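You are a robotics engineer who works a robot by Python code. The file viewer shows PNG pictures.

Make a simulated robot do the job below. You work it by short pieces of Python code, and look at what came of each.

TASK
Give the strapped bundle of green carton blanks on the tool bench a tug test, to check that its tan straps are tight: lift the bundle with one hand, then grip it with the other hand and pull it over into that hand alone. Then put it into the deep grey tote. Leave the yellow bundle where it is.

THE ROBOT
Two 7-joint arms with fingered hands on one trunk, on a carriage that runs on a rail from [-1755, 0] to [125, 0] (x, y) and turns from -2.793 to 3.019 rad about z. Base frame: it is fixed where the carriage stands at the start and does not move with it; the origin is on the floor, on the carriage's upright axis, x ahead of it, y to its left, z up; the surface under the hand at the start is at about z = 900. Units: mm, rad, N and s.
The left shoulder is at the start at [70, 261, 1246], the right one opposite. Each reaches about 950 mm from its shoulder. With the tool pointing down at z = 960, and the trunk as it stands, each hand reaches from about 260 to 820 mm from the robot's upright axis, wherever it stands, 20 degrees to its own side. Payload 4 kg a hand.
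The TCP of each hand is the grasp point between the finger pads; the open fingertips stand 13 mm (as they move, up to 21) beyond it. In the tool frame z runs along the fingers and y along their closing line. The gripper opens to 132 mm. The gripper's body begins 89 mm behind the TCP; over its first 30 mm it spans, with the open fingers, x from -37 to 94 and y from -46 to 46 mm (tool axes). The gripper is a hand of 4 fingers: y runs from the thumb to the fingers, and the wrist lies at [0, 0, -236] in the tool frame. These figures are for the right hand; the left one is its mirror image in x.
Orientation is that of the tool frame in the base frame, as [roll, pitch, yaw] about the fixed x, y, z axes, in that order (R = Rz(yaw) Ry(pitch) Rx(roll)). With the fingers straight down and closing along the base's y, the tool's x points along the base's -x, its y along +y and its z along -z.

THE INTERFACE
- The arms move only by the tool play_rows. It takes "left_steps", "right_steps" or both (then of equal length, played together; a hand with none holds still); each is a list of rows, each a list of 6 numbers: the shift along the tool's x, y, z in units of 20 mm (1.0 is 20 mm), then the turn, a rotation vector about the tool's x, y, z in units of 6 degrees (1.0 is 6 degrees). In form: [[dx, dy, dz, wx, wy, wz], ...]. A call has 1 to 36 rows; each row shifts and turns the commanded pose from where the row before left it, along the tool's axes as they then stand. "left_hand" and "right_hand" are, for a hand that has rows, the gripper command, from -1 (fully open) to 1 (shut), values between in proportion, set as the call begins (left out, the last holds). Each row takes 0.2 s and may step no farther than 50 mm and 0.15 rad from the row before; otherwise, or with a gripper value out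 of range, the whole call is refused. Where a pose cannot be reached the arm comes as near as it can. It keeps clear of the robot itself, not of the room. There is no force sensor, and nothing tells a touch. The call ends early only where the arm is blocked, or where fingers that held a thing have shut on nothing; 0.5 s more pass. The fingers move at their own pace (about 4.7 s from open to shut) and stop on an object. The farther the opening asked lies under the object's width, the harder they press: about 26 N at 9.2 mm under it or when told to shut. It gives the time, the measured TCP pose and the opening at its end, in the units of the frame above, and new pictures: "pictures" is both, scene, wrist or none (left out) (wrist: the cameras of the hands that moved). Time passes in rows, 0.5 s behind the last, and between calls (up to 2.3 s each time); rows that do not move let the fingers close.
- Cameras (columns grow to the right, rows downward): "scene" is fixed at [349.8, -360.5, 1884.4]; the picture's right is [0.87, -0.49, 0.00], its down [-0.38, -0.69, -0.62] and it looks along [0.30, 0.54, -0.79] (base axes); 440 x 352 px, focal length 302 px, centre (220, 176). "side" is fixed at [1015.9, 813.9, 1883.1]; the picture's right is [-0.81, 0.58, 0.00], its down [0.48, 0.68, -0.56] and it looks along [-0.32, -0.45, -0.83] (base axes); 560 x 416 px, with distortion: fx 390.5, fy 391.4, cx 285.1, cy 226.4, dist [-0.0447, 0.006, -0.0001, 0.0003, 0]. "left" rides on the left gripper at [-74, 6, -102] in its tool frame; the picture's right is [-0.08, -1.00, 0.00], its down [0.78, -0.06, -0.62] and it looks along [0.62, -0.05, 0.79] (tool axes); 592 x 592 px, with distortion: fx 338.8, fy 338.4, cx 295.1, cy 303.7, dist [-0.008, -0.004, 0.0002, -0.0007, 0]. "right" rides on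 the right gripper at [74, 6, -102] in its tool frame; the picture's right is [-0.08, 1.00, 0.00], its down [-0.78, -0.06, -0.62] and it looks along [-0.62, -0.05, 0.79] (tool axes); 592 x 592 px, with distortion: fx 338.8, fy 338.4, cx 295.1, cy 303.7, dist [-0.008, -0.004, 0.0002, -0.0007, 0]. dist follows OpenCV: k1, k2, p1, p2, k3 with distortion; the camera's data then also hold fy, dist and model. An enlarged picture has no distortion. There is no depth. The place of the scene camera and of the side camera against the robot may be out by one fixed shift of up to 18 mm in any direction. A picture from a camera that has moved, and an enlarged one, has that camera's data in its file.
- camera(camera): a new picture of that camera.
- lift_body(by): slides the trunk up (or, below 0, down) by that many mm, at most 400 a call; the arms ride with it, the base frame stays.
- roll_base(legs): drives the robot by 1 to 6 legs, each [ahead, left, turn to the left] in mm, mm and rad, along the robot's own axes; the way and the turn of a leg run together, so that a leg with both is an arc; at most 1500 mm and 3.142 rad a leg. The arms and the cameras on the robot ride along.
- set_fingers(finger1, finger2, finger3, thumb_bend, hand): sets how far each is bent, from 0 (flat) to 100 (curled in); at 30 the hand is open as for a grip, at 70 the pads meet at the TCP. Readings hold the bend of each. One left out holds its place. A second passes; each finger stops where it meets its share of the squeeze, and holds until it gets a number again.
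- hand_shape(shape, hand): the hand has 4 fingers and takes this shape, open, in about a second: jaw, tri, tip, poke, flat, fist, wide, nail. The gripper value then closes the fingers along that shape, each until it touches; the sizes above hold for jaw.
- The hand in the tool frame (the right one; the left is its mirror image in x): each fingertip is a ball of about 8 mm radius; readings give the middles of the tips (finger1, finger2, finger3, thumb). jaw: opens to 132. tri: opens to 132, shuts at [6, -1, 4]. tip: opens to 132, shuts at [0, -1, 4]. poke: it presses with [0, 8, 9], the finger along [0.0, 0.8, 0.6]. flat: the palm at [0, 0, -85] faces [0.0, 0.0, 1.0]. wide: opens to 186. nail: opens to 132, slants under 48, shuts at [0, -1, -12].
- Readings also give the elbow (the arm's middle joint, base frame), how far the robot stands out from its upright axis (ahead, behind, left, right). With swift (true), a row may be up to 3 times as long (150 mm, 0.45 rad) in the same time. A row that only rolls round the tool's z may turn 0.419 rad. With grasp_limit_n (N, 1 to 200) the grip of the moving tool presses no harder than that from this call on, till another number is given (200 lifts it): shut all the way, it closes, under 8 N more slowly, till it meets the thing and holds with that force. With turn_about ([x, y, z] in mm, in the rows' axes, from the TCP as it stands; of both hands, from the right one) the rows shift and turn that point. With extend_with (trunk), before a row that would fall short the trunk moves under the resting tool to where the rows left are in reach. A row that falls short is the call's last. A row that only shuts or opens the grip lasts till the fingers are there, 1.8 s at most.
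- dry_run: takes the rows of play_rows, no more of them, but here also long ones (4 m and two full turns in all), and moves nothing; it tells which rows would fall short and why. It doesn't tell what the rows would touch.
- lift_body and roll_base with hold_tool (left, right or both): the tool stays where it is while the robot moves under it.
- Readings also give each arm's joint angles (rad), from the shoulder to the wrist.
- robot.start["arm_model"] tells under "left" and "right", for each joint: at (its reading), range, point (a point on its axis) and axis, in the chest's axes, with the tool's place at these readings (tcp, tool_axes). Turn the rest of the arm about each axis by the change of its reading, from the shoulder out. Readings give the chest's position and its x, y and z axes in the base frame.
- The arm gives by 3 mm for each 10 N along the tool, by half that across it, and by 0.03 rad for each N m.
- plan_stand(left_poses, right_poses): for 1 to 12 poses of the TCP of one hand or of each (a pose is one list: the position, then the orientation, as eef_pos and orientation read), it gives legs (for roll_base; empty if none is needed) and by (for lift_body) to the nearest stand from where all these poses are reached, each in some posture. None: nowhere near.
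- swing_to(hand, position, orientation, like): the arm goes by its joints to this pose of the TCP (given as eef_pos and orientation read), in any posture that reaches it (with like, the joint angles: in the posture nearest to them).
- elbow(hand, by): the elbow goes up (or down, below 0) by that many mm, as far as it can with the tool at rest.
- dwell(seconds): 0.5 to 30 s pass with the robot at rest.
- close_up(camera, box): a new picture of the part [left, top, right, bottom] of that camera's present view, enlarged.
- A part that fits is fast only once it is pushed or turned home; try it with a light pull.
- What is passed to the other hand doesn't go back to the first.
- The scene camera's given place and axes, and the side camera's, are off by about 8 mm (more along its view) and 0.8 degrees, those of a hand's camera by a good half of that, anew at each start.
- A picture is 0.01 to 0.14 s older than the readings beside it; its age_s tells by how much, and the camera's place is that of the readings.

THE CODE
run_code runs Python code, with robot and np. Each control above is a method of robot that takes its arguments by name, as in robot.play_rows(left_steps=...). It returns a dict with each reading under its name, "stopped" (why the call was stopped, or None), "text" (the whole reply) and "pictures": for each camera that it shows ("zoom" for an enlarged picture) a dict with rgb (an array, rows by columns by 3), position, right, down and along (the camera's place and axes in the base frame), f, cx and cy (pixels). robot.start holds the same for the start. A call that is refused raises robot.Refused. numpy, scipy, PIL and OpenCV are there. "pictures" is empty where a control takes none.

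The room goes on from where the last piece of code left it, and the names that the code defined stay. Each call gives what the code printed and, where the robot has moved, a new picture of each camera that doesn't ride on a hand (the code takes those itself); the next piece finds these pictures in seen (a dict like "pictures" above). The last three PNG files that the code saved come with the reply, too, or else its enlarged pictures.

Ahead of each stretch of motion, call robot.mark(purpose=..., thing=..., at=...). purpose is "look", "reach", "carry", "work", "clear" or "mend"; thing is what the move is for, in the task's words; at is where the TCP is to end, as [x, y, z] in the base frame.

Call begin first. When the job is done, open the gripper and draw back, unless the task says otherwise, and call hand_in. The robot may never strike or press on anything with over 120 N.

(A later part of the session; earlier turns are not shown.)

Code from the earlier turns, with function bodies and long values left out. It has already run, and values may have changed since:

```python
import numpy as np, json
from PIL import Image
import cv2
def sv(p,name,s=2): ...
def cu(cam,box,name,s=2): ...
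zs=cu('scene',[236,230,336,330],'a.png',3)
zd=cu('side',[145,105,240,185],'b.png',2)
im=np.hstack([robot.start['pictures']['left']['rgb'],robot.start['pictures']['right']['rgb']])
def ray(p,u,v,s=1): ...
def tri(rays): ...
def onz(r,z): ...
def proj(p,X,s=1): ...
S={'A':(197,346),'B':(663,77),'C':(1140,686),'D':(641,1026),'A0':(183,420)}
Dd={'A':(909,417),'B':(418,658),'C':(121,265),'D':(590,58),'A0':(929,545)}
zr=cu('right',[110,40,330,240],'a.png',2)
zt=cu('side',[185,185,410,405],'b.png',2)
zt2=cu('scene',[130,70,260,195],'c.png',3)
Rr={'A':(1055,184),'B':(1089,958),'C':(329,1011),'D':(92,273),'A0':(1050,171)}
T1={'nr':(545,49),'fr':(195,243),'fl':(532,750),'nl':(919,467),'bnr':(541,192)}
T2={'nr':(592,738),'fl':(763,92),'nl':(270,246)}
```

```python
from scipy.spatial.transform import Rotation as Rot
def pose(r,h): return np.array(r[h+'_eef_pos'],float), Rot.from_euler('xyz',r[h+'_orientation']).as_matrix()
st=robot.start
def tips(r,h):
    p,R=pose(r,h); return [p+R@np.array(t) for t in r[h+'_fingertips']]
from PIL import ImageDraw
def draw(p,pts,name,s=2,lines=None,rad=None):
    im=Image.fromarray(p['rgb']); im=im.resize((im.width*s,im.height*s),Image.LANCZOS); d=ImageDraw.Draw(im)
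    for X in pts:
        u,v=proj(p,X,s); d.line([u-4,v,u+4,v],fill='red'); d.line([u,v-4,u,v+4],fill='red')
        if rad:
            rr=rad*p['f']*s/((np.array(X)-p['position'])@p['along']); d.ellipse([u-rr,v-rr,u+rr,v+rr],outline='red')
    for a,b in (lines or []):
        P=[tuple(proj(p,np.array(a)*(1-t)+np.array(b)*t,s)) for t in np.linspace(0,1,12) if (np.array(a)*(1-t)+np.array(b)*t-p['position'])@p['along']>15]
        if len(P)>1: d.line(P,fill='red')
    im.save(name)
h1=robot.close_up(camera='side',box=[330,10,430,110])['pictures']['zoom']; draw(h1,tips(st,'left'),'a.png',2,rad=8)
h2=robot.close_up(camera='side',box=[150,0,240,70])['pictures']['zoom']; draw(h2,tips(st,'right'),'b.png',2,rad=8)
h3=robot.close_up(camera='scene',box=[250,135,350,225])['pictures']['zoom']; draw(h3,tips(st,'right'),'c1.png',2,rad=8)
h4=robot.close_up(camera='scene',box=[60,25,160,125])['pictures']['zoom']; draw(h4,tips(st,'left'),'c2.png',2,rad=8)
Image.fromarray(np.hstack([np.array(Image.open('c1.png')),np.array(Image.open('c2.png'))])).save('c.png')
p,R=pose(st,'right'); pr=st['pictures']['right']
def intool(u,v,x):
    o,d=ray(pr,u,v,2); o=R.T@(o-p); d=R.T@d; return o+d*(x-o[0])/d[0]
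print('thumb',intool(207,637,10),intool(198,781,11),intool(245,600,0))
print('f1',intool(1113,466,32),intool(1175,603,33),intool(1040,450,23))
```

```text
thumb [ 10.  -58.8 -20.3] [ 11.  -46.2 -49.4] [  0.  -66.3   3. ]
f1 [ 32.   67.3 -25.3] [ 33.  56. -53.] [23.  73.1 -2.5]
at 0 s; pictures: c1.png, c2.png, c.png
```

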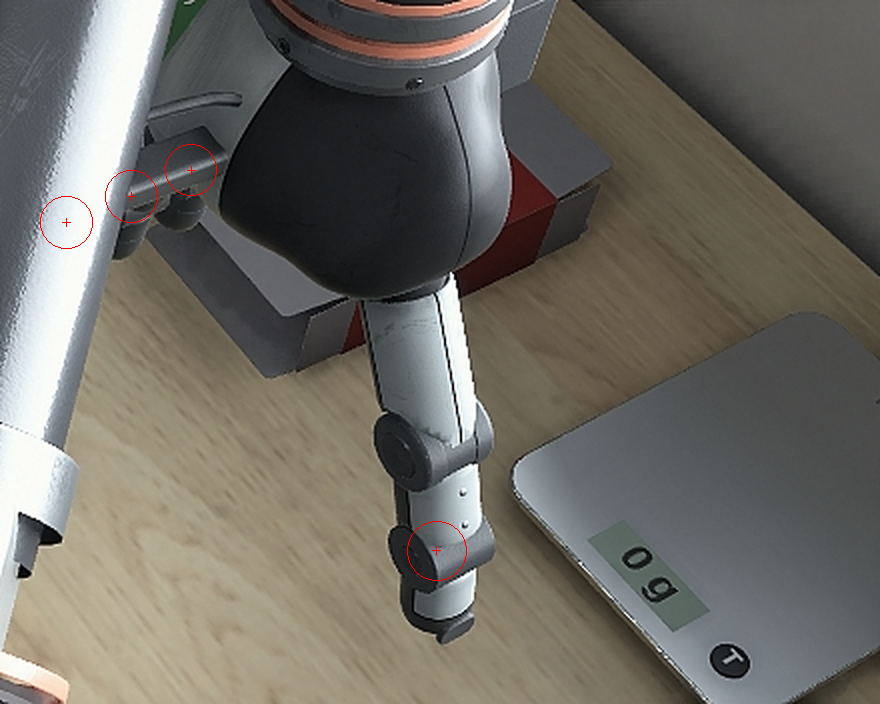

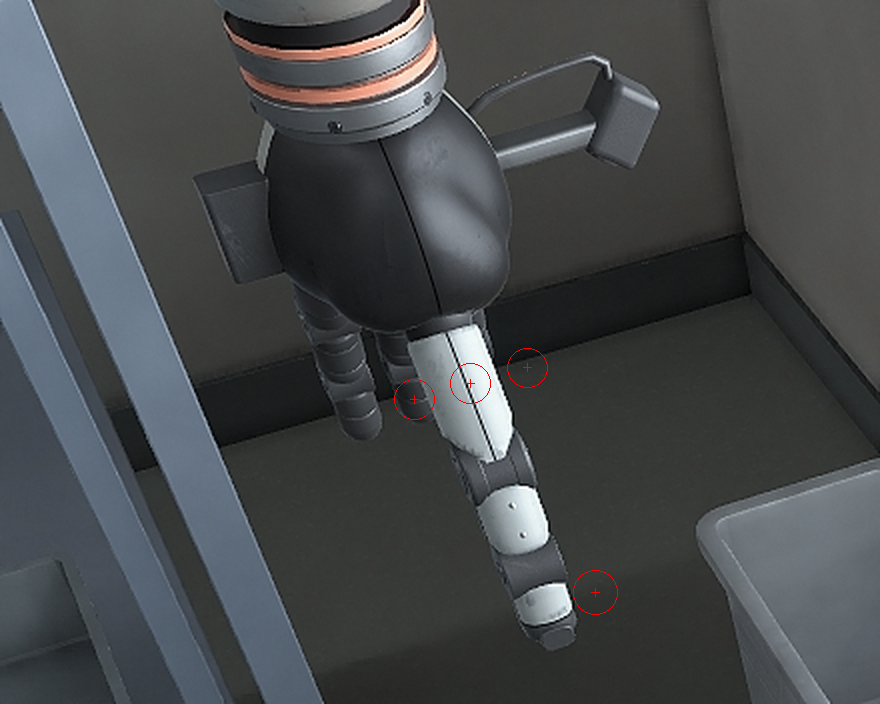

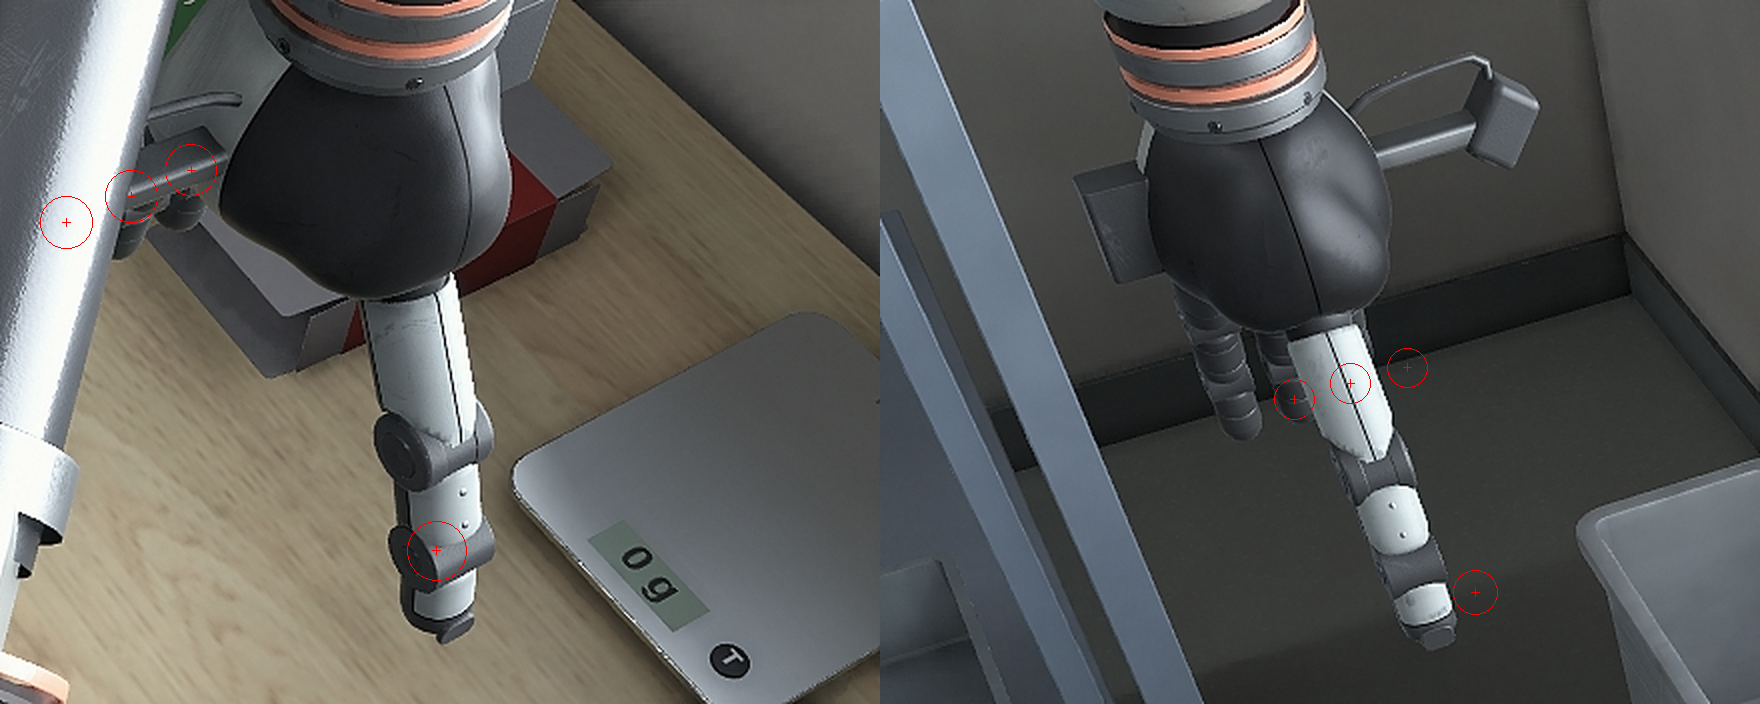

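View /workdir/runs/start0/a.png

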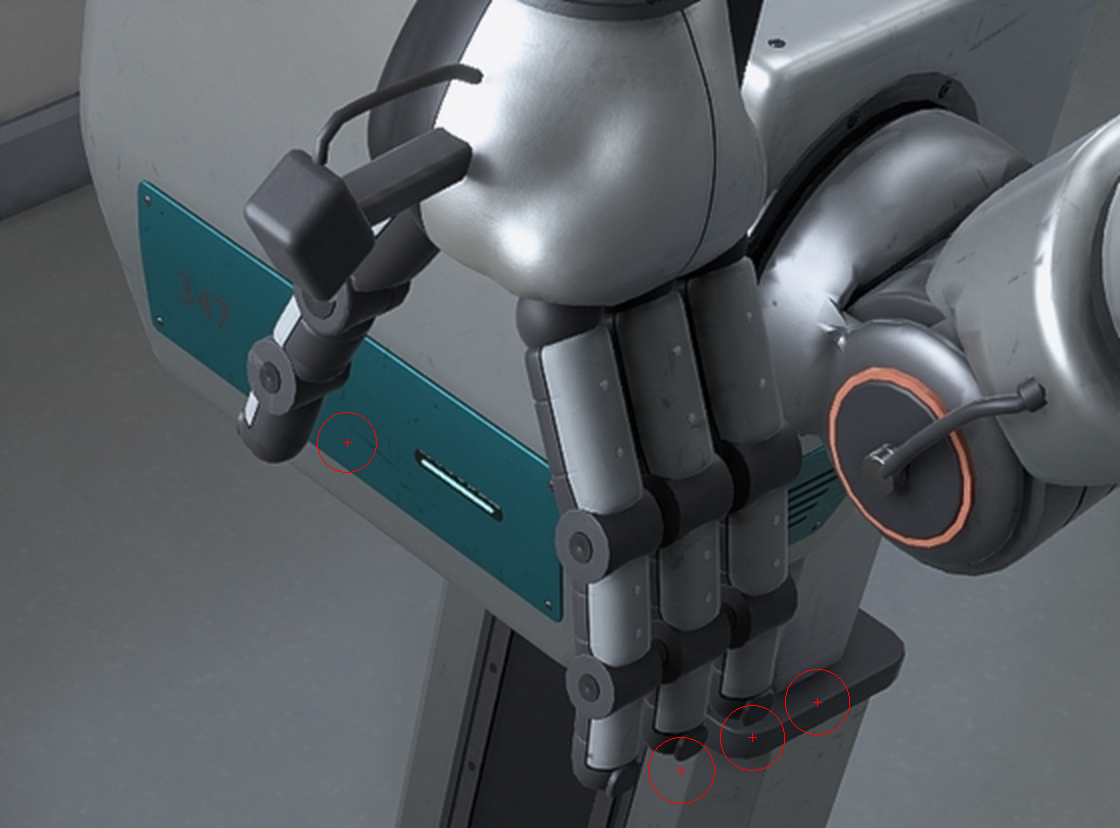

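View /workdir/runs/start0/b.png

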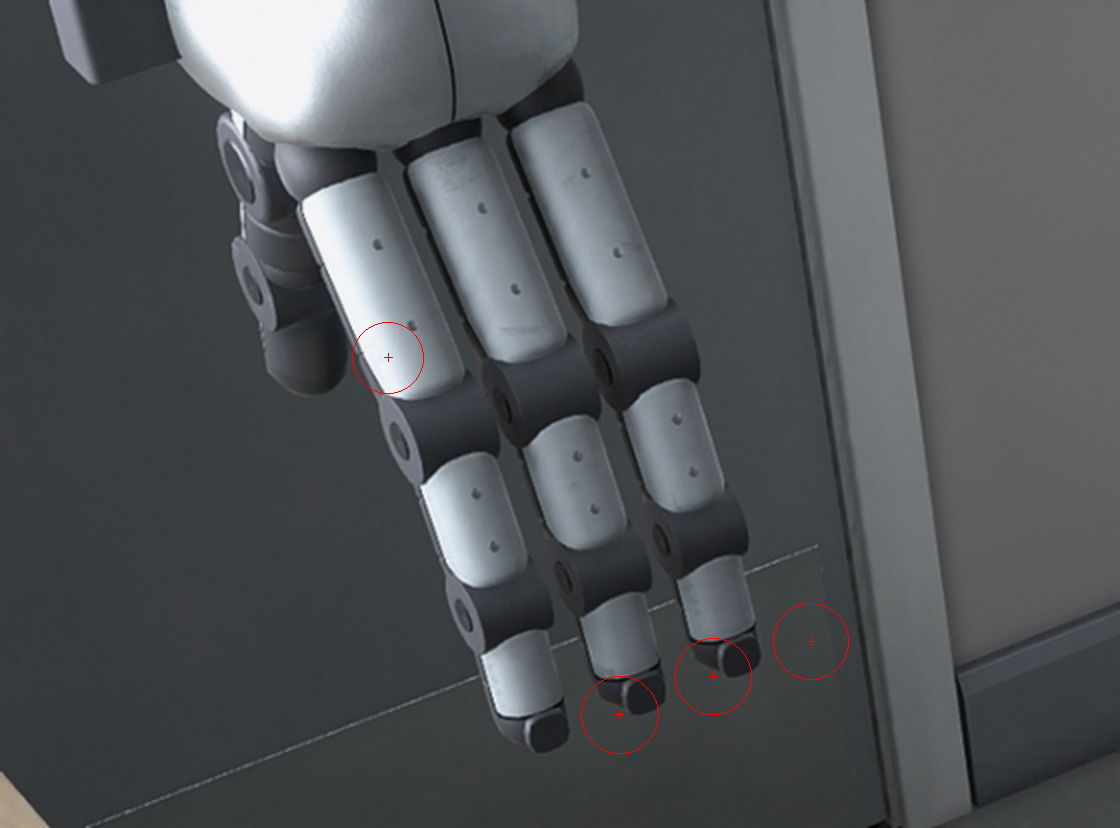

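```python
g1=robot.close_up(camera='right',box=[40,260,200,420])['pictures']['zoom']; draw(g1,tips(st,'right'),'c1.png',1,rad=8)
g2=robot.close_up(camera='right',box=[430,190,590,350])['pictures']['zoom']; draw(g2,tips(st,'right'),'c2.png',1,rad=8)
g3=robot.close_up(camera='left',box=[410,270,570,430])['pictures']['zoom']; draw(g3,tips(st,'left'),'c3.png',1,rad=8)
g4=robot.close_up(camera='left',box=[0,195,160,355])['pictures']['zoom']; draw(g4,tips(st,'left'),'c4.png',1,rad=8)
L=lambda n:np.array(Image.open(n))
im=np.vstack([np.hstack([L('c1.png'),L('c2.png')]),np.hstack([L('c4.png'),L('c3.png')])])
import os
for n in '1234': os.remove(f'c{n}.png')
Image.fromarray(im).save('c.png')
```

```text
at 0 s; pictures: c.png
```

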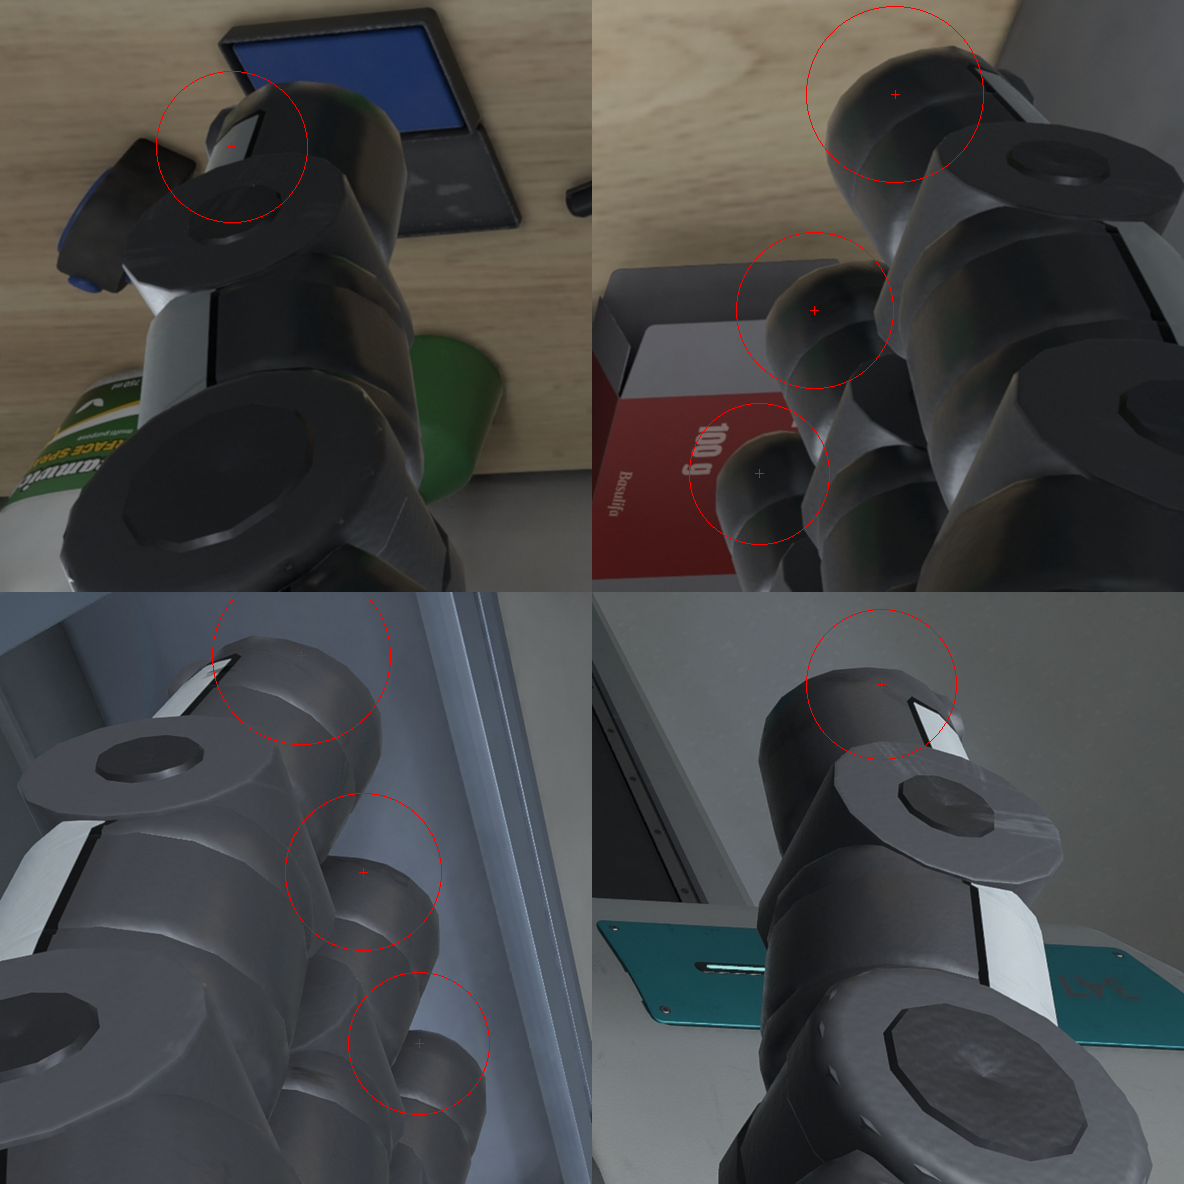

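```python
from scipy.optimize import least_squares
CAL={k:np.zeros(6) for k in ('scene','side','left','right')}
def corr(p,cam,c=None):
    c=CAL[cam] if c is None else c
    M=np.column_stack([p['right'],p['down'],p['along']])
    q=dict(p); q['position']=np.array(p['position'])+M@c[:3]
    M2=M@Rot.from_rotvec(np.radians(c[3:])).as_matrix()
    q['right'],q['down'],q['along']=M2.T; return q
TL=tips(st,'left');TR=tips(st,'right')
known=[('side',h1,2,(275,430),TL[3]),('side',h1,2,(604,764),TL[0]),('side',h1,2,(677,730),TL[1]),('side',h1,2,(745,697),TL[2]),
('side',h2,2,(305,358),TR[3]),('side',h2,2,(528,712),TR[2]),('side',h2,2,(623,674),TR[1]),('side',h2,2,(720,637),TR[0]),
('scene',h3,2,(436,606),TR[3]),('scene',h3,2,(181,207),TR[2]),('scene',h3,2,(122,234),TR[1]),
('scene',h4,2,(550,625),TL[3]),('scene',h4,2,(362,421),TL[2]),('scene',h4,2,(417,404),TL[1]),
('right',g1,1,(316,168),TR[3]),('right',g2,1,(333,142),TR[0]),('right',g2,1,(258,345),TR[1]),('right',g2,1,(200,500),TR[2]),
('left',g3,1,(260,161),TL[3]),('left',g4,1,(282,141),TL[0]),('left',g4,1,(352,346),TL[1]),('left',g4,1,(410,508),TL[2])]
Dd['B0']=(459,779)
def bpts(b):
    x,y,z,w,l,h,a=b; Rz=Rot.from_euler('z',a,degrees=True).as_matrix(); c=np.array([x,y,z])
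    P={k:c+Rz@np.array([i*w/2,j*l/2,0]) for k,(i,j) in dict(A=(-1,1),B=(1,1),C=(1,-1),D=(-1,-1)).items()}
    for k in 'ABCD': P[k+'0']=P[k]-[0,0,h]
    return P
def rres(p,cam,c,uv,s,X):
    o,d=ray(corr(p,cam,c),*uv,s); e=np.cross(X-o,d); return e
cams=list(CAL)
def F(v):
    C={k:v[6*i:6*i+6] for i,k in enumerate(cams)}; B=bpts(v[24:31]); T=bpts(list(v[31:36])+[0,v[36]]); out=[]
    for k in cams:
        sp,sr=((12,12,15),0.8) if k in('scene','side') else ((4,4,5),0.45)
        out+=list(C[k][:3]/sp)+list(C[k][3:]/sr)
    for cam,p,s,uv,X in known: out+=list(rres(p,cam,C[cam],uv,s,X)/2.0)
    for cam,p,s,O in (('scene',zs,3,S),('side',zd,2,Dd),('right',zr,2,Rr)):
        for k in O: out+=list(rres(p,cam,C[cam],O[k],s,B[k])/0.7)
    m=dict(nl='A',fl='B',fr='C',nr='D')
    for cam,p,s,O in (('scene',zt2,3,T2),('side',zt,2,T1)):
        for k in O:
            if k in m: out+=list(rres(p,cam,C[cam],O[k],s,T[m[k]])/2.0)
    out.append((v[26]-v[29]-900)/5)
    return np.array(out)
v0=np.r_[np.zeros(24),705,-153,960,176,215,58,0,755,510,1080,280,380,0]
sol=least_squares(F,v0); v=sol.x
sd=np.sqrt(np.diag(np.linalg.inv(sol.jac.T@sol.jac)))
for i,k in enumerate(cams): CAL[k]=v[6*i:6*i+6].copy(); print(k,np.round(CAL[k],2).tolist())
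print('bundle',v[24:31],sd[24:31]); print('tote',v[31:],sd[31:],sol.cost)
print('tote floor corner',onz(ray(corr(zt,'side'),541,192,2),904),onz(ray(corr(zt2,'scene'),762,358,3),904))
print('bench edge',[onz(ray(corr(zr,'right'),u,w,2),v[26]-v[29]) for u,w in ((1150,189),(1150,200),(30,290),(30,303))])
print('bench edge side',[onz(ray(corr(zd,'side'),u,w,2),v[26]-v[29]) for u,w in ((908,558),(1110,790),(430,3))])
# green / yellow boundary on near face
for uv in ((280,466),(270,500),(262,534),(545,877),(528,905),(511,931)):
    o,d=ray(corr(zs,'scene'),*uv,3); print(o+d*(v[24]-v[27]/2-o[0])/d[0])
for uv in ((357,573),(371,632),(392,692)):
    o,d=ray(corr(zd,'side'),*uv,2); print(o+d*(v[24]+v[27]/2-o[0])/d[0])
```

```text
scene [-8.3, -12.02, 19.98, 0.14, 1.19, 0.46]
side [15.61, 0.55, -1.53, -0.08, 0.13, 0.21]
left [1.86, -6.07, -1.21, 0.16, 0.06, -0.01]
right [-5.21, -2.74, -3.75, 0.05, -0.14, -0.16]
bundle [ 700.3 -159.3  961.4  175.7  215.2   58.1   -0.1] [1.5 1.7 1.9 0.7 0.8 0.8 0.2]
tote [ 761.   515.1 1082.9  274.2  372.2   -1.1] [2.  1.7 2.4 1.9 2.3 0.3] 11.639794234005208
tote floor corner [623.8 335.5 904. ] [898.5 700.9 904. ]
bench edge [array([618.2, -27.1, 903.3]), array([620.4, -27.2, 903.3]), array([ 617.5, -308.9,  903.3]), array([ 620.2, -310. ,  903.3])]
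bench edge side [array([621.8, -50.7, 903.3]), array([621.7,  74. , 903.3]), array([ 620.7, -397.7,  903.3])]
[612.5 -95.8 966.3]
[612.5 -95.1 937.2]
[612.5 -95.2 908.5]
[ 612.5 -224.3  963.3]
[ 612.5 -224.1  933.5]
[ 612.5 -223.6  903.2]
[788.2 -93.  963. ]
[ 788.2 -101.4  928.6]
[ 788.2 -101.3  900. ]
at 0 s; pictures: none, as the robot has not moved
```

```python
AM=st['arm_model']
def fk(h,q,full=False):
    m=AM[h]; R=np.eye(3); t=np.zeros(3); pts=[];axs=[]
    for i in range(7):
        a=np.array(m['axis'][i]);a=a/np.linalg.norm(a);p=np.array(m['point'][i])
        pts.append(R@p+t);axs.append(R@a)
        Ri=Rot.from_rotvec(a*(q[i]-m['at'][i])).as_matrix()
        t=t+R@(p-Ri@p);R=R@Ri
    P=R@np.array(m['tcp'])+t; Rt=R@np.array(m['tool_axes']).T
    return (P,Rt,np.array(pts),np.array(axs)) if full else (P,Rt)
def ik(h,P,R,q0,chest,null=0.05,it=60):
    rg=np.array(AM[h]['range']);q=np.array(q0,float);mid=rg.mean(1);hw=(rg[:,1]-rg[:,0])/2
    for k in range(it):
        p,r,pts,ax=fk(h,q,True)
        e=np.r_[(np.array(P)-chest-p)/300,Rot.from_matrix(R@r.T).as_rotvec()]
        J=np.vstack([np.cross(ax,p-pts).T/300,ax.T])
        Jp=J.T@np.linalg.inv(J@J.T+1e-3*np.eye(6))
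        g=-((q-mid)/hw)**5*null*(k<it-8)
        dq=Jp@e+(np.eye(7)-Jp@J)@g
        dq*=min(1,0.3/(np.abs(dq).max()+1e-9))
        q=np.clip(q+dq,rg[:,0],rg[:,1])
    p,r,pts,ax=fk(h,q,True)
    return q,np.linalg.norm(np.array(P)-chest-p),np.degrees(Rot.from_matrix(R@r.T).magnitude()),pts[3]+chest
def ori(yaw,down,fingers_up=True):
    a,b=np.radians([yaw,down]); z=np.array([np.cos(a)*np.cos(b),np.sin(a)*np.cos(b),-np.sin(b)])
    y=np.array([np.cos(a)*np.sin(b),np.sin(a)*np.sin(b),np.cos(b)])*(1 if fingers_up else -1)
    return np.column_stack([np.cross(y,z),y,z])
from scipy.spatial.transform import Slerp
def follow(h,W,q,chest,P0,R0):
    for name,P,R in W:
        n=int(max(np.linalg.norm(np.array(P)-P0)/40,Rot.from_matrix(R@R0.T).magnitude()/0.12))+1
        sl=Slerp([0,1],Rot.from_matrix([R0,R])); w=0
        for t in np.linspace(0,1,n+1)[1:]:
            q,e,er,el=ik(h,P0+(np.array(P)-P0)*t,sl(t).as_matrix(),q,chest,it=16); w=max(w,e)
        print(' ',name,np.round(q,2).tolist(),'err %.1f %.1f worst %.1f'%(e,er,w),'elbow',el)
        P0,R0=np.array(P,float),R
    return q
for bx in (0,120):
    ch=np.array([bx,0,1246.])
    P0,R0=pose(st,'right');P0=P0+[bx,0,0]
    for up in (True,False):
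        print('right base',bx,'fingers up',up)
        follow('right',[('hook',[825,-159,950],ori(90,90)),('drag',[745,-159,950],ori(90,90)),('over',[600,-159,1050],ori(45,45) if up else ori(-45,45,False)),('pre',[510,-159,946],ori(0,0,up)),('grip',[590,-159,946],ori(0,0,up)),('ho',[bx+450,-35,1120],ori(90,0,up))],st['right_joint angles'],ch,P0,R0)
ch=np.array([120,0,1246.])
P0,R0=pose(st,'left');P0=P0+[120,0,0]
for up in (True,False):
    print('left fingers up',up)
    q=follow('left',[('pre',[570,130,1120],ori(-90,0,up)),('ho',[570,35,1120],ori(-90,0,up))],st['left_joint angles'],ch,P0,R0)
    a=(q,ch,np.array([570,35,1120.]),ori(-90,0,up))
    print(' -y');follow('left',[('over',[761,480,1200],ori(-90,35,up)),('down',[761,450,990],ori(-90,35,up)),('end',[761,510,955],ori(-90,52,up))],*a)
    print(' +x');follow('left',[('over',[790,515,1200],ori(0,45,up)),('down',[790,515,1000],ori(0,45,up)),('end',[720,515,950],ori(0,75,up))],*a)
    print(' +y');follow('left',[('mid',[700,300,1200],ori(0,30,up)),('over',[761,570,1200],ori(90,35,up)),('down',[761,580,990],ori(90,35,up)),('end',[761,520,955],ori(90,52,up))],*a)
```

```text
right base 0 fingers up True
  hook [1.49, 0.05, -1.61, 0.57, 1.57, -1.47, -1.05] err 46.0 1.0 worst 46.0 elbow [ 442.5 -246.6 1216.2]
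  drag [1.49, 0.22, -1.6, 0.97, 1.54, -1.49, -0.82] err 0.0 0.0 worst 21.5 elbow [ 439.  -313.6 1215.6]
  over [1.22, 0.99, -1.34, 2.26, 1.0, -0.94, 0.56] err 0.0 0.0 worst 0.0 elbow [ 287.5 -556.9 1175.1]
  pre [0.21, 0.66, -1.2, 2.02, -1.18, -1.21, 1.68] err 0.0 0.0 worst 0.0 elbow [ 146.  -466.   942.6]
  grip [0.32, 0.59, -1.12, 1.86, -1.09, -1.08, 1.68] err 0.0 0.0 worst 0.0 elbow [ 183.9 -445.2  941.1]
  ho [0.53, 0.76, -0.77, 1.97, -0.88, 0.74, 1.87] err 0.0 0.0 worst 0.0 elbow [ 234.1 -501.1 1010.9]
right base 0 fingers up False
  hook [1.49, 0.05, -1.61, 0.57, 1.57, -1.47, -1.05] err 46.0 1.0 worst 46.0 elbow [ 442.5 -246.6 1216.2]
  drag [1.49, 0.22, -1.6, 0.97, 1.54, -1.49, -0.82] err 0.0 0.0 worst 21.5 elbow [ 439.  -313.6 1215.6]
  over [1.85, 0.34, -2.04, 2.07, 1.15, -1.75, -0.63] err 0.0 0.0 worst 0.0 elbow [ 420.6 -358.9 1331.8]
  pre [1.16, 0.57, -2.38, 2.08, -0.74, -1.9, -0.95] err 0.0 0.0 worst 9.3 elbow [ 358.7 -445.3 1095.8]
  grip [1.01, 0.66, -2.01, 1.9, -0.78, -1.55, -1.07] err 0.0 0.0 worst 0.0 elbow [ 325.4 -468.4 1068.3]
  ho [1.84, 0.86, -2.16, 2.01, -2.47, -0.62, 0.8] err 0.0 0.0 worst 0.0 elbow [ 328.7 -525.6 1300.2]
right base 120 fingers up True
  hook [1.57, 0.35, -1.74, 1.27, 1.62, -1.4, -0.65] err 0.0 0.0 worst 0.0 elbow [ 550.6 -359.8 1239.4]
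  drag [1.57, 0.52, -1.73, 1.69, 1.55, -1.41, -0.41] err 0.0 0.0 worst 0.0 elbow [ 528.1 -420.6 1240.5]
  over [1.23, 1.19, -1.48, 2.51, 0.77, -0.97, 0.82] err 57.7 6.5 worst 57.7 elbow [ 349.3 -595.2 1192.8]
  pre [0.19, 0.74, -1.53, 2.17, -1.36, -1.51, 1.7] err 0.0 0.0 worst 87.8 elbow [ 247.9 -490.   956.1]
  grip [0.24, 0.71, -1.35, 2.08, -1.22, -1.34, 1.7] err 0.0 0.0 worst 0.0 elbow [ 269.  -480.4  953.6]
  ho [2.15, 0.51, -2.57, 1.98, -1.9, -1.06, 3.0] err 84.6 34.4 worst 84.6 elbow [ 483.8 -427.8 1406.4]
right base 120 fingers up False
  hook [1.57, 0.35, -1.74, 1.27, 1.62, -1.4, -0.65] err 0.0 0.0 worst 0.0 elbow [ 550.6 -359.8 1239.4]
  drag [1.57, 0.52, -1.73, 1.69, 1.55, -1.41, -0.41] err 0.0 0.0 worst 0.0 elbow [ 528.1 -420.6 1240.5]
  over [1.99, 0.28, -2.1, 2.43, 1.33, -1.77, -0.26] err 0.0 0.0 worst 0.0 elbow [ 529.7 -339.1 1381.5]
  pre [1.65, -0.4, -2.57, 2.51, 0.93, -2.01, 0.72] err 98.5 44.3 worst 104.5 elbow [ 527.4  -99.8 1246.8]
  grip [1.81, -0.4, -2.57, 2.51, 0.52, -2.01, 0.46] err 194.5 38.7 worst 194.5 elbow [ 522.9  -99.8 1300.6]
  ho [1.87, 0.84, -2.2, 2.0, -2.43, -0.64, 0.77] err 0.0 0.0 worst 261.5 elbow [ 451.1 -521.9 1306.6]
left fingers up True
  pre [0.36, -0.1, 0.39, 1.88, -1.55, 1.97, -3.0] err 0.3 60.4 worst 0.3 elbow [349.4 236.9 908.6]
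  ho [0.29, -0.05, 0.07, 1.93, -1.59, 1.65, -3.0] err 0.3 61.5 worst 0.3 elbow [324.8 245.7 897.5]
 -y
  over [1.61, 0.68, -0.42, 0.03, -1.71, 2.01, -3.0] err 41.9 115.0 worst 53.6 elbow [ 485.8  486.1 1286.1]
  down [1.09, 0.7, -0.37, 0.34, -1.64, 1.94, -3.0] err 4.0 121.4 worst 33.6 elbow [ 462.4  492.3 1136.1]
  end [1.17, 0.75, -0.58, 0.31, -1.78, 1.83, -3.0] err 4.7 126.9 worst 4.7 elbow [ 463.   501.6 1159.9]
 +x
  over [1.17, 1.19, -0.63, 1.5, -1.92, 1.34, -2.98] err 0.0 0.0 worst 0.3 elbow [ 343.4  599.9 1208.1]
  down [0.93, 1.28, -0.94, 1.54, -1.93, 0.81, -2.87] err 0.0 0.0 worst 0.0 elbow [ 305.   611.3 1183.4]
  end [1.12, 1.21, -1.13, 1.4, -1.77, 1.3, -2.98] err 0.0 0.0 worst 0.0 elbow [ 337.7  599.7 1189.1]
 +y
  mid [1.17, 1.1, -0.69, 2.26, -2.27, 1.49, -2.23] err 0.0 0.0 worst 0.3 elbow [ 371.   584.3 1195.6]
  over [1.96, 0.8, -1.85, 1.2, -2.27, 1.94, -1.43] err 0.0 0.0 worst 0.0 elbow [ 453.9  506.2 1346.2]
  down [1.69, 0.76, -2.04, 1.15, -2.21, 1.65, -1.12] err 0.0 0.0 worst 0.0 elbow [ 479.9  496.2 1267. ]
  end [1.64, 0.78, -1.92, 1.16, -2.02, 1.58, -1.14] err 0.0 0.0 worst 0.0 elbow [ 475.6  502.1 1255. ]
left fingers up False
  pre [-1.15, 2.06, 0.51, 2.2, 0.62, 0.78, -2.63] err 0.1 0.0 worst 0.1 elbow [ 374.   582.4 1298. ]
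  ho [-1.15, 2.34, 0.58, 2.31, 1.13, 0.7, -3.0] err 5.4 0.2 worst 5.4 elbow [ 449.1  516.2 1332.7]
 -y
  over [-1.15, 2.42, 0.03, 0.47, 0.52, 1.95, -2.11] err 29.7 3.0 worst 29.7 elbow [ 459.9  505.1 1331.9]
  down [-1.15, 2.49, -0.16, 0.85, 0.71, 1.61, -2.49] err 121.7 11.4 worst 121.7 elbow [ 470.2  491.3 1336.9]
  end [-1.15, 2.5, -0.25, 0.78, 0.6, 1.47, -2.49] err 123.2 11.2 worst 123.2 elbow [ 470.2  491.  1337.5]
 +x
  over [-0.36, 2.57, -0.33, 1.87, 0.94, 0.12, -1.55] err 14.5 2.7 worst 14.5 elbow [ 324.5  472.5 1523.4]
  down [-0.83, 2.04, 0.19, 1.83, 0.48, -0.31, -1.57] err 0.0 0.0 worst 0.0 elbow [ 338.9  590.9 1339.8]
  end [-0.84, 2.57, -0.38, 1.71, 0.48, 0.31, -1.05] err 30.3 5.4 worst 30.3 elbow [ 438.1  473.6 1427.8]
 +y
  mid [-0.25, 2.57, 0.06, 2.44, 2.86, 0.66, -3.0] err 10.8 33.9 worst 78.5 elbow [ 296.9  462.4 1542.3]
  over [-0.82, 2.57, 0.45, 1.58, 1.45, -1.58, -0.89] err 0.3 0.0 worst 392.0 elbow [ 443.2  452.6 1443.5]
  down [-1.15, 2.57, 0.39, 1.54, 1.32, -1.38, -0.6] err 19.0 2.1 worst 19.0 elbow [ 493.2  454.  1349.3]
  end [-1.15, 2.57, 0.46, 1.57, 1.49, -1.22, -0.66] err 8.0 0.8 worst 13.6 elbow [ 493.8  452.2 1350.6]
at 0 s; pictures: none, as the robot has not moved
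```

```python
m1=cu('scene',[0,0,220,270],'a.png',3)
m2=cu('side',[380,130,560,416],'b.png',2)
sv(st['pictures']['left'],'c.png',2)
```

```text
at 0 s; pictures: a.png, b.png, c.png
```

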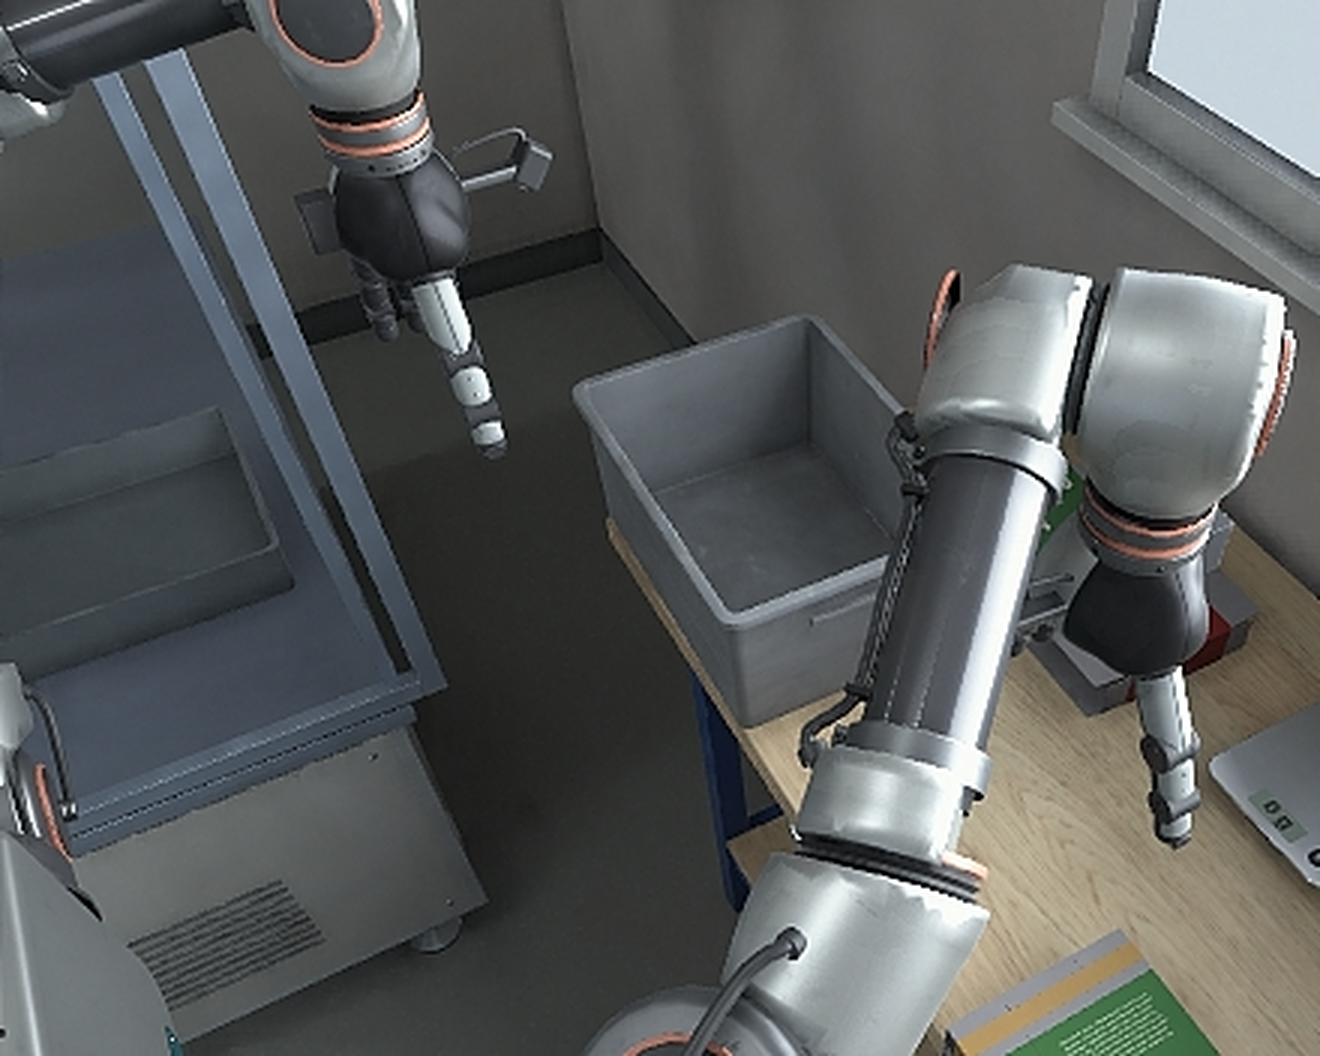

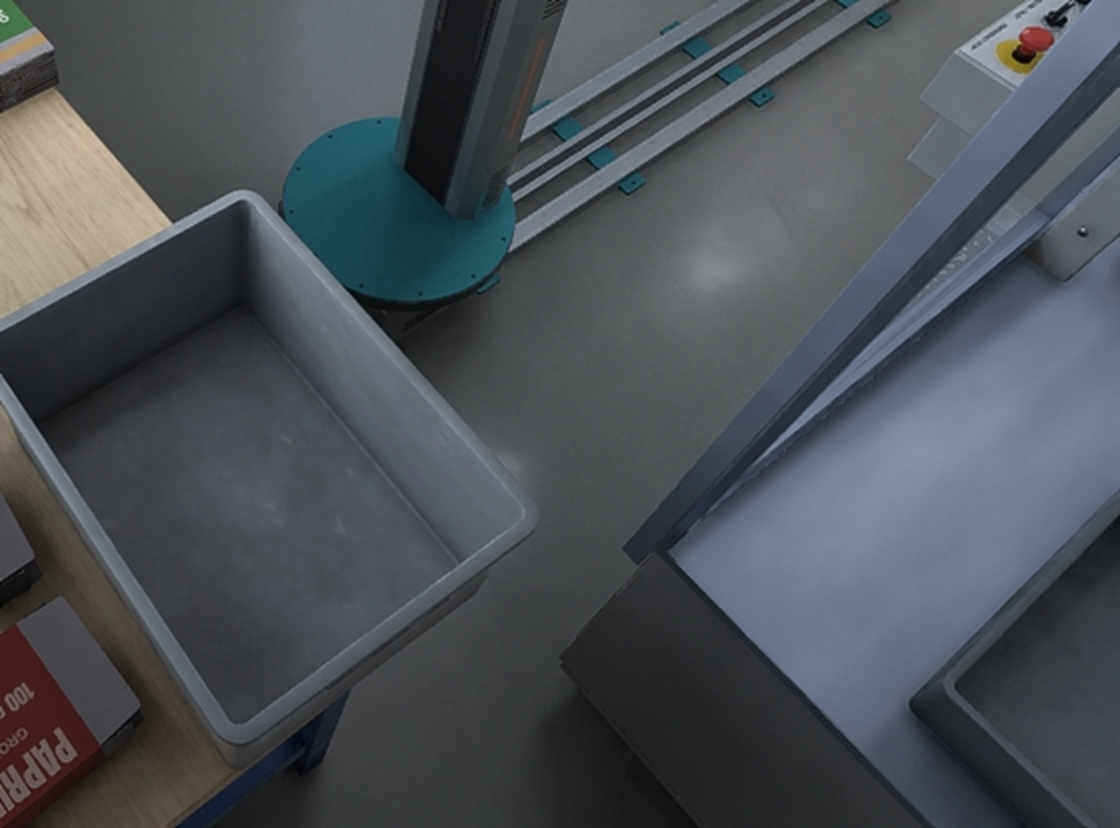

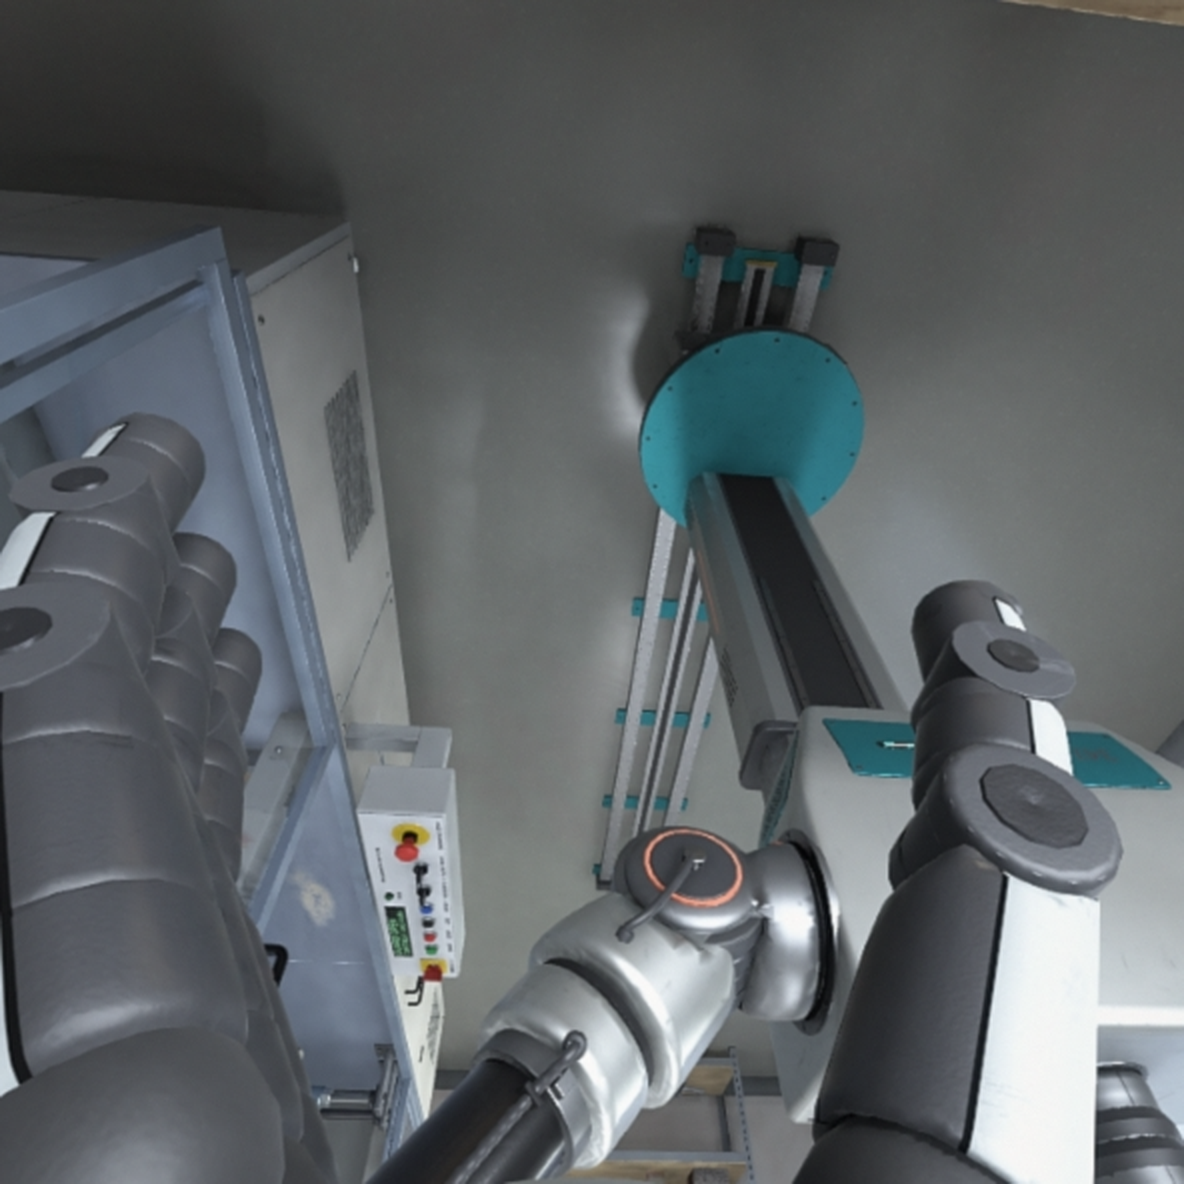

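```python
pl=corr(st['pictures']['left'],'left')
X,e=tri([ray(corr(m1,'scene'),446,688,3),ray(corr(m2,'side'),622,549,2),ray(pl,219,227,2)]);print(X,e)
print('guard lower edge',onz(ray(pl,333,742,2),X[2]),onz(ray(corr(m1,'scene'),80,838,3),X[2]))
qL0=np.array(st['left_joint angles'])
for bx in (0,120):
    ch=np.array([bx,0,1246.])
    Ph=np.array([bx+450,140,1120.])
    q,e,er,el=ik('left',Ph,ori(-90,0,False),[0.5,0.9,-0.8,1.95,-0.9,0.8,-1.27],ch);print(bx,np.round(q,2).tolist(),e,er,el)
    for t in np.linspace(0,1,7):
        p,r,pts,ax=fk('left',qL0+(q-qL0)*t,True);print('   ',p+ch,pts[3]+ch,r[:,2])
    q=follow('left',[('ho',[bx+450,35,1120],ori(-90,0,False))],q,ch,Ph,ori(-90,0,False))
    up=False;a=(q,ch,np.array([bx+450,35,1120.]),ori(-90,0,up))
    print(' -y');follow('left',[('over',[761,480,1200],ori(-90,35,up)),('down',[761,450,990],ori(-90,35,up)),('end',[761,510,955],ori(-90,52,up))],*a)
    print(' +x');follow('left',[('over',[790,515,1200],ori(0,45,up)),('down',[790,515,1000],ori(0,45,up)),('end',[720,515,950],ori(0,75,up))],*a)
    print(' +y');follow('left',[('mid',[700,300,1200],ori(0,30,up)),('over',[761,570,1200],ori(90,35,up)),('down',[761,580,990],ori(90,35,up)),('end',[761,520,955],ori(90,52,up))],*a)
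```

```text
[382.9 739.2 685.2] [2.2, 3.0, 3.3]
guard lower edge [-427.9  747.5  685.2] [-56.  732.  685.2]
0 [0.37, 0.95, -0.59, 1.95, -0.65, 0.93, -1.45] 1.1368683772161603e-13 8.608153647919249e-15 [ 178.2  555.1 1042. ]
    [ 451.2  359.1 1388. ] [ 160.4  492.2 1525.6] [ 0. -0. -1.]
    [ 450.6  418.9 1328.3] [ 126.3  559.6 1464. ] [ 0.1 -0.2 -1. ]
    [ 451.9  438.9 1254.5] [ 104.   606.9 1383.8] [ 0.1 -0.5 -0.9]
    [ 457.9  414.5 1182.3] [  97.8  630.9 1292.7] [ 0.1 -0.7 -0.7]
    [ 465.4  348.6 1128.6] [ 109.4  629.9 1199.4] [ 0.1 -0.9 -0.5]
    [ 466.4  251.7 1106. ] [ 137.5  604.  1113.2] [ 0.1 -1.  -0.3]
    [ 450.  140. 1120.] [ 178.2  555.1 1042. ] [-0. -1.  0.]
  ho [0.54, 0.77, -0.8, 1.98, -0.86, 0.73, -1.29] err 0.0 0.0 worst 0.0 elbow [ 235.3  504.2 1015.1]
 -y
  over [1.9, 0.72, -2.57, 0.47, 0.9, 1.94, -2.2] err 230.2 52.7 worst 230.2 elbow [ 354.3  493.8 1314.9]
  down [1.58, 0.67, -2.57, 0.47, 0.85, 1.84, -2.41] err 217.6 43.9 worst 222.1 elbow [ 374.   477.6 1224. ]
  end [1.66, 0.71, -2.57, 0.47, 0.67, 1.7, -2.45] err 259.2 49.3 worst 259.2 elbow [ 365.5  490.1 1247.4]
 +x
  over [1.56, 0.95, -1.13, 0.99, -1.82, 1.15, -0.01] err 0.0 0.0 worst 0.0 elbow [ 310.7  546.9 1257.9]
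  down [1.25, 0.98, -1.22, 1.02, -1.78, 0.76, 0.02] err 0.0 0.0 worst 0.0 elbow [ 293.3  554.2 1182.8]
  end [1.36, 0.88, -1.35, 0.82, -1.69, 1.26, -0.07] err 0.0 0.0 worst 0.0 elbow [ 327.5  527.8 1197.7]
 +y
  mid [1.46, 0.99, -1.1, 1.86, -2.3, 1.23, 0.85] err 0.0 0.0 worst 0.0 elbow [ 298.7  556.6 1235.5]
  over [1.78, 0.24, -1.77, 0.06, -2.35, 1.53, 1.3] err 0.1 0.0 worst 0.1 elbow [ 432.2  320.4 1317.3]
  down [1.47, 0.21, -1.38, 0.03, -2.7, 1.3, 1.5] err 32.3 4.8 worst 32.3 elbow [ 439.5  308.7 1214.9]
  end [1.44, 0.28, -0.92, 0.12, -2.85, 1.41, 1.46] err 0.4 0.1 worst 14.8 elbow [ 434.4  339.9 1217.6]
120 [0.37, 0.95, -0.59, 1.95, -0.65, 0.93, -1.45] 1.1368683772161603e-13 8.608153647919249e-15 [ 298.2  555.1 1042. ]
    [ 571.2  359.1 1388. ] [ 280.4  492.2 1525.6] [ 0. -0. -1.]
    [ 570.6  418.9 1328.3] [ 246.3  559.6 1464. ] [ 0.1 -0.2 -1. ]
    [ 571.9  438.9 1254.5] [ 224.   606.9 1383.8] [ 0.1 -0.5 -0.9]
    [ 577.9  414.5 1182.3] [ 217.8  630.9 1292.7] [ 0.1 -0.7 -0.7]
    [ 585.4  348.6 1128.6] [ 229.4  629.9 1199.4] [ 0.1 -0.9 -0.5]
    [ 586.4  251.7 1106. ] [ 257.5  604.  1113.2] [ 0.1 -1.  -0.3]
    [ 570.  140. 1120.] [ 298.2  555.1 1042. ] [-0. -1.  0.]
  ho [0.54, 0.77, -0.8, 1.98, -0.86, 0.73, -1.29] err 0.0 0.0 worst 0.0 elbow [ 355.3  504.2 1015.1]
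 -y
  over [1.65, 0.7, -1.45, 0.03, -0.87, 2.01, -1.95] err 27.9 7.8 worst 27.9 elbow [ 494.   477.  1272.6]
  down [1.25, 0.81, -1.48, 0.37, -0.67, 1.77, -2.05] err 0.0 0.0 worst 7.7 elbow [ 457.2  508.2 1160.6]
  end [1.33, 0.79, -1.63, 0.25, -0.83, 1.71, -2.14] err 0.0 0.0 worst 0.0 elbow [ 466.1  503.1 1175.6]
 +x
  over [1.31, 1.24, -0.85, 1.5, -1.85, 1.27, 0.18] err 0.0 0.0 worst 0.0 elbow [ 334.3  605.5 1229.4]
  down [0.99, 1.29, -1.02, 1.53, -1.92, 0.79, 0.28] err 0.0 0.0 worst 0.0 elbow [ 305.7  612.1 1189.6]
  end [1.11, 1.21, -1.11, 1.4, -1.77, 1.31, 0.16] err 0.0 0.0 worst 0.0 elbow [ 337.7  599.5 1187.7]
 +y
  mid [1.36, 1.16, -0.92, 2.25, -2.25, 1.42, 0.99] err 0.0 0.0 worst 0.0 elbow [ 362.4  592.3 1228.2]
  over [1.97, 0.8, -1.86, 1.2, -2.27, 1.94, 1.71] err 0.0 0.0 worst 0.0 elbow [ 453.9  506.  1346.7]
  down [1.68, 0.76, -2.02, 1.15, -2.23, 1.66, 2.01] err 0.0 0.0 worst 0.0 elbow [ 479.1  497.4 1264.8]
  end [1.63, 0.78, -1.89, 1.16, -2.03, 1.59, 2.0] err 0.0 0.0 worst 0.0 elbow [ 474.8  503.2 1252.2]
at 0 s; pictures: none, as the robot has not moved
```

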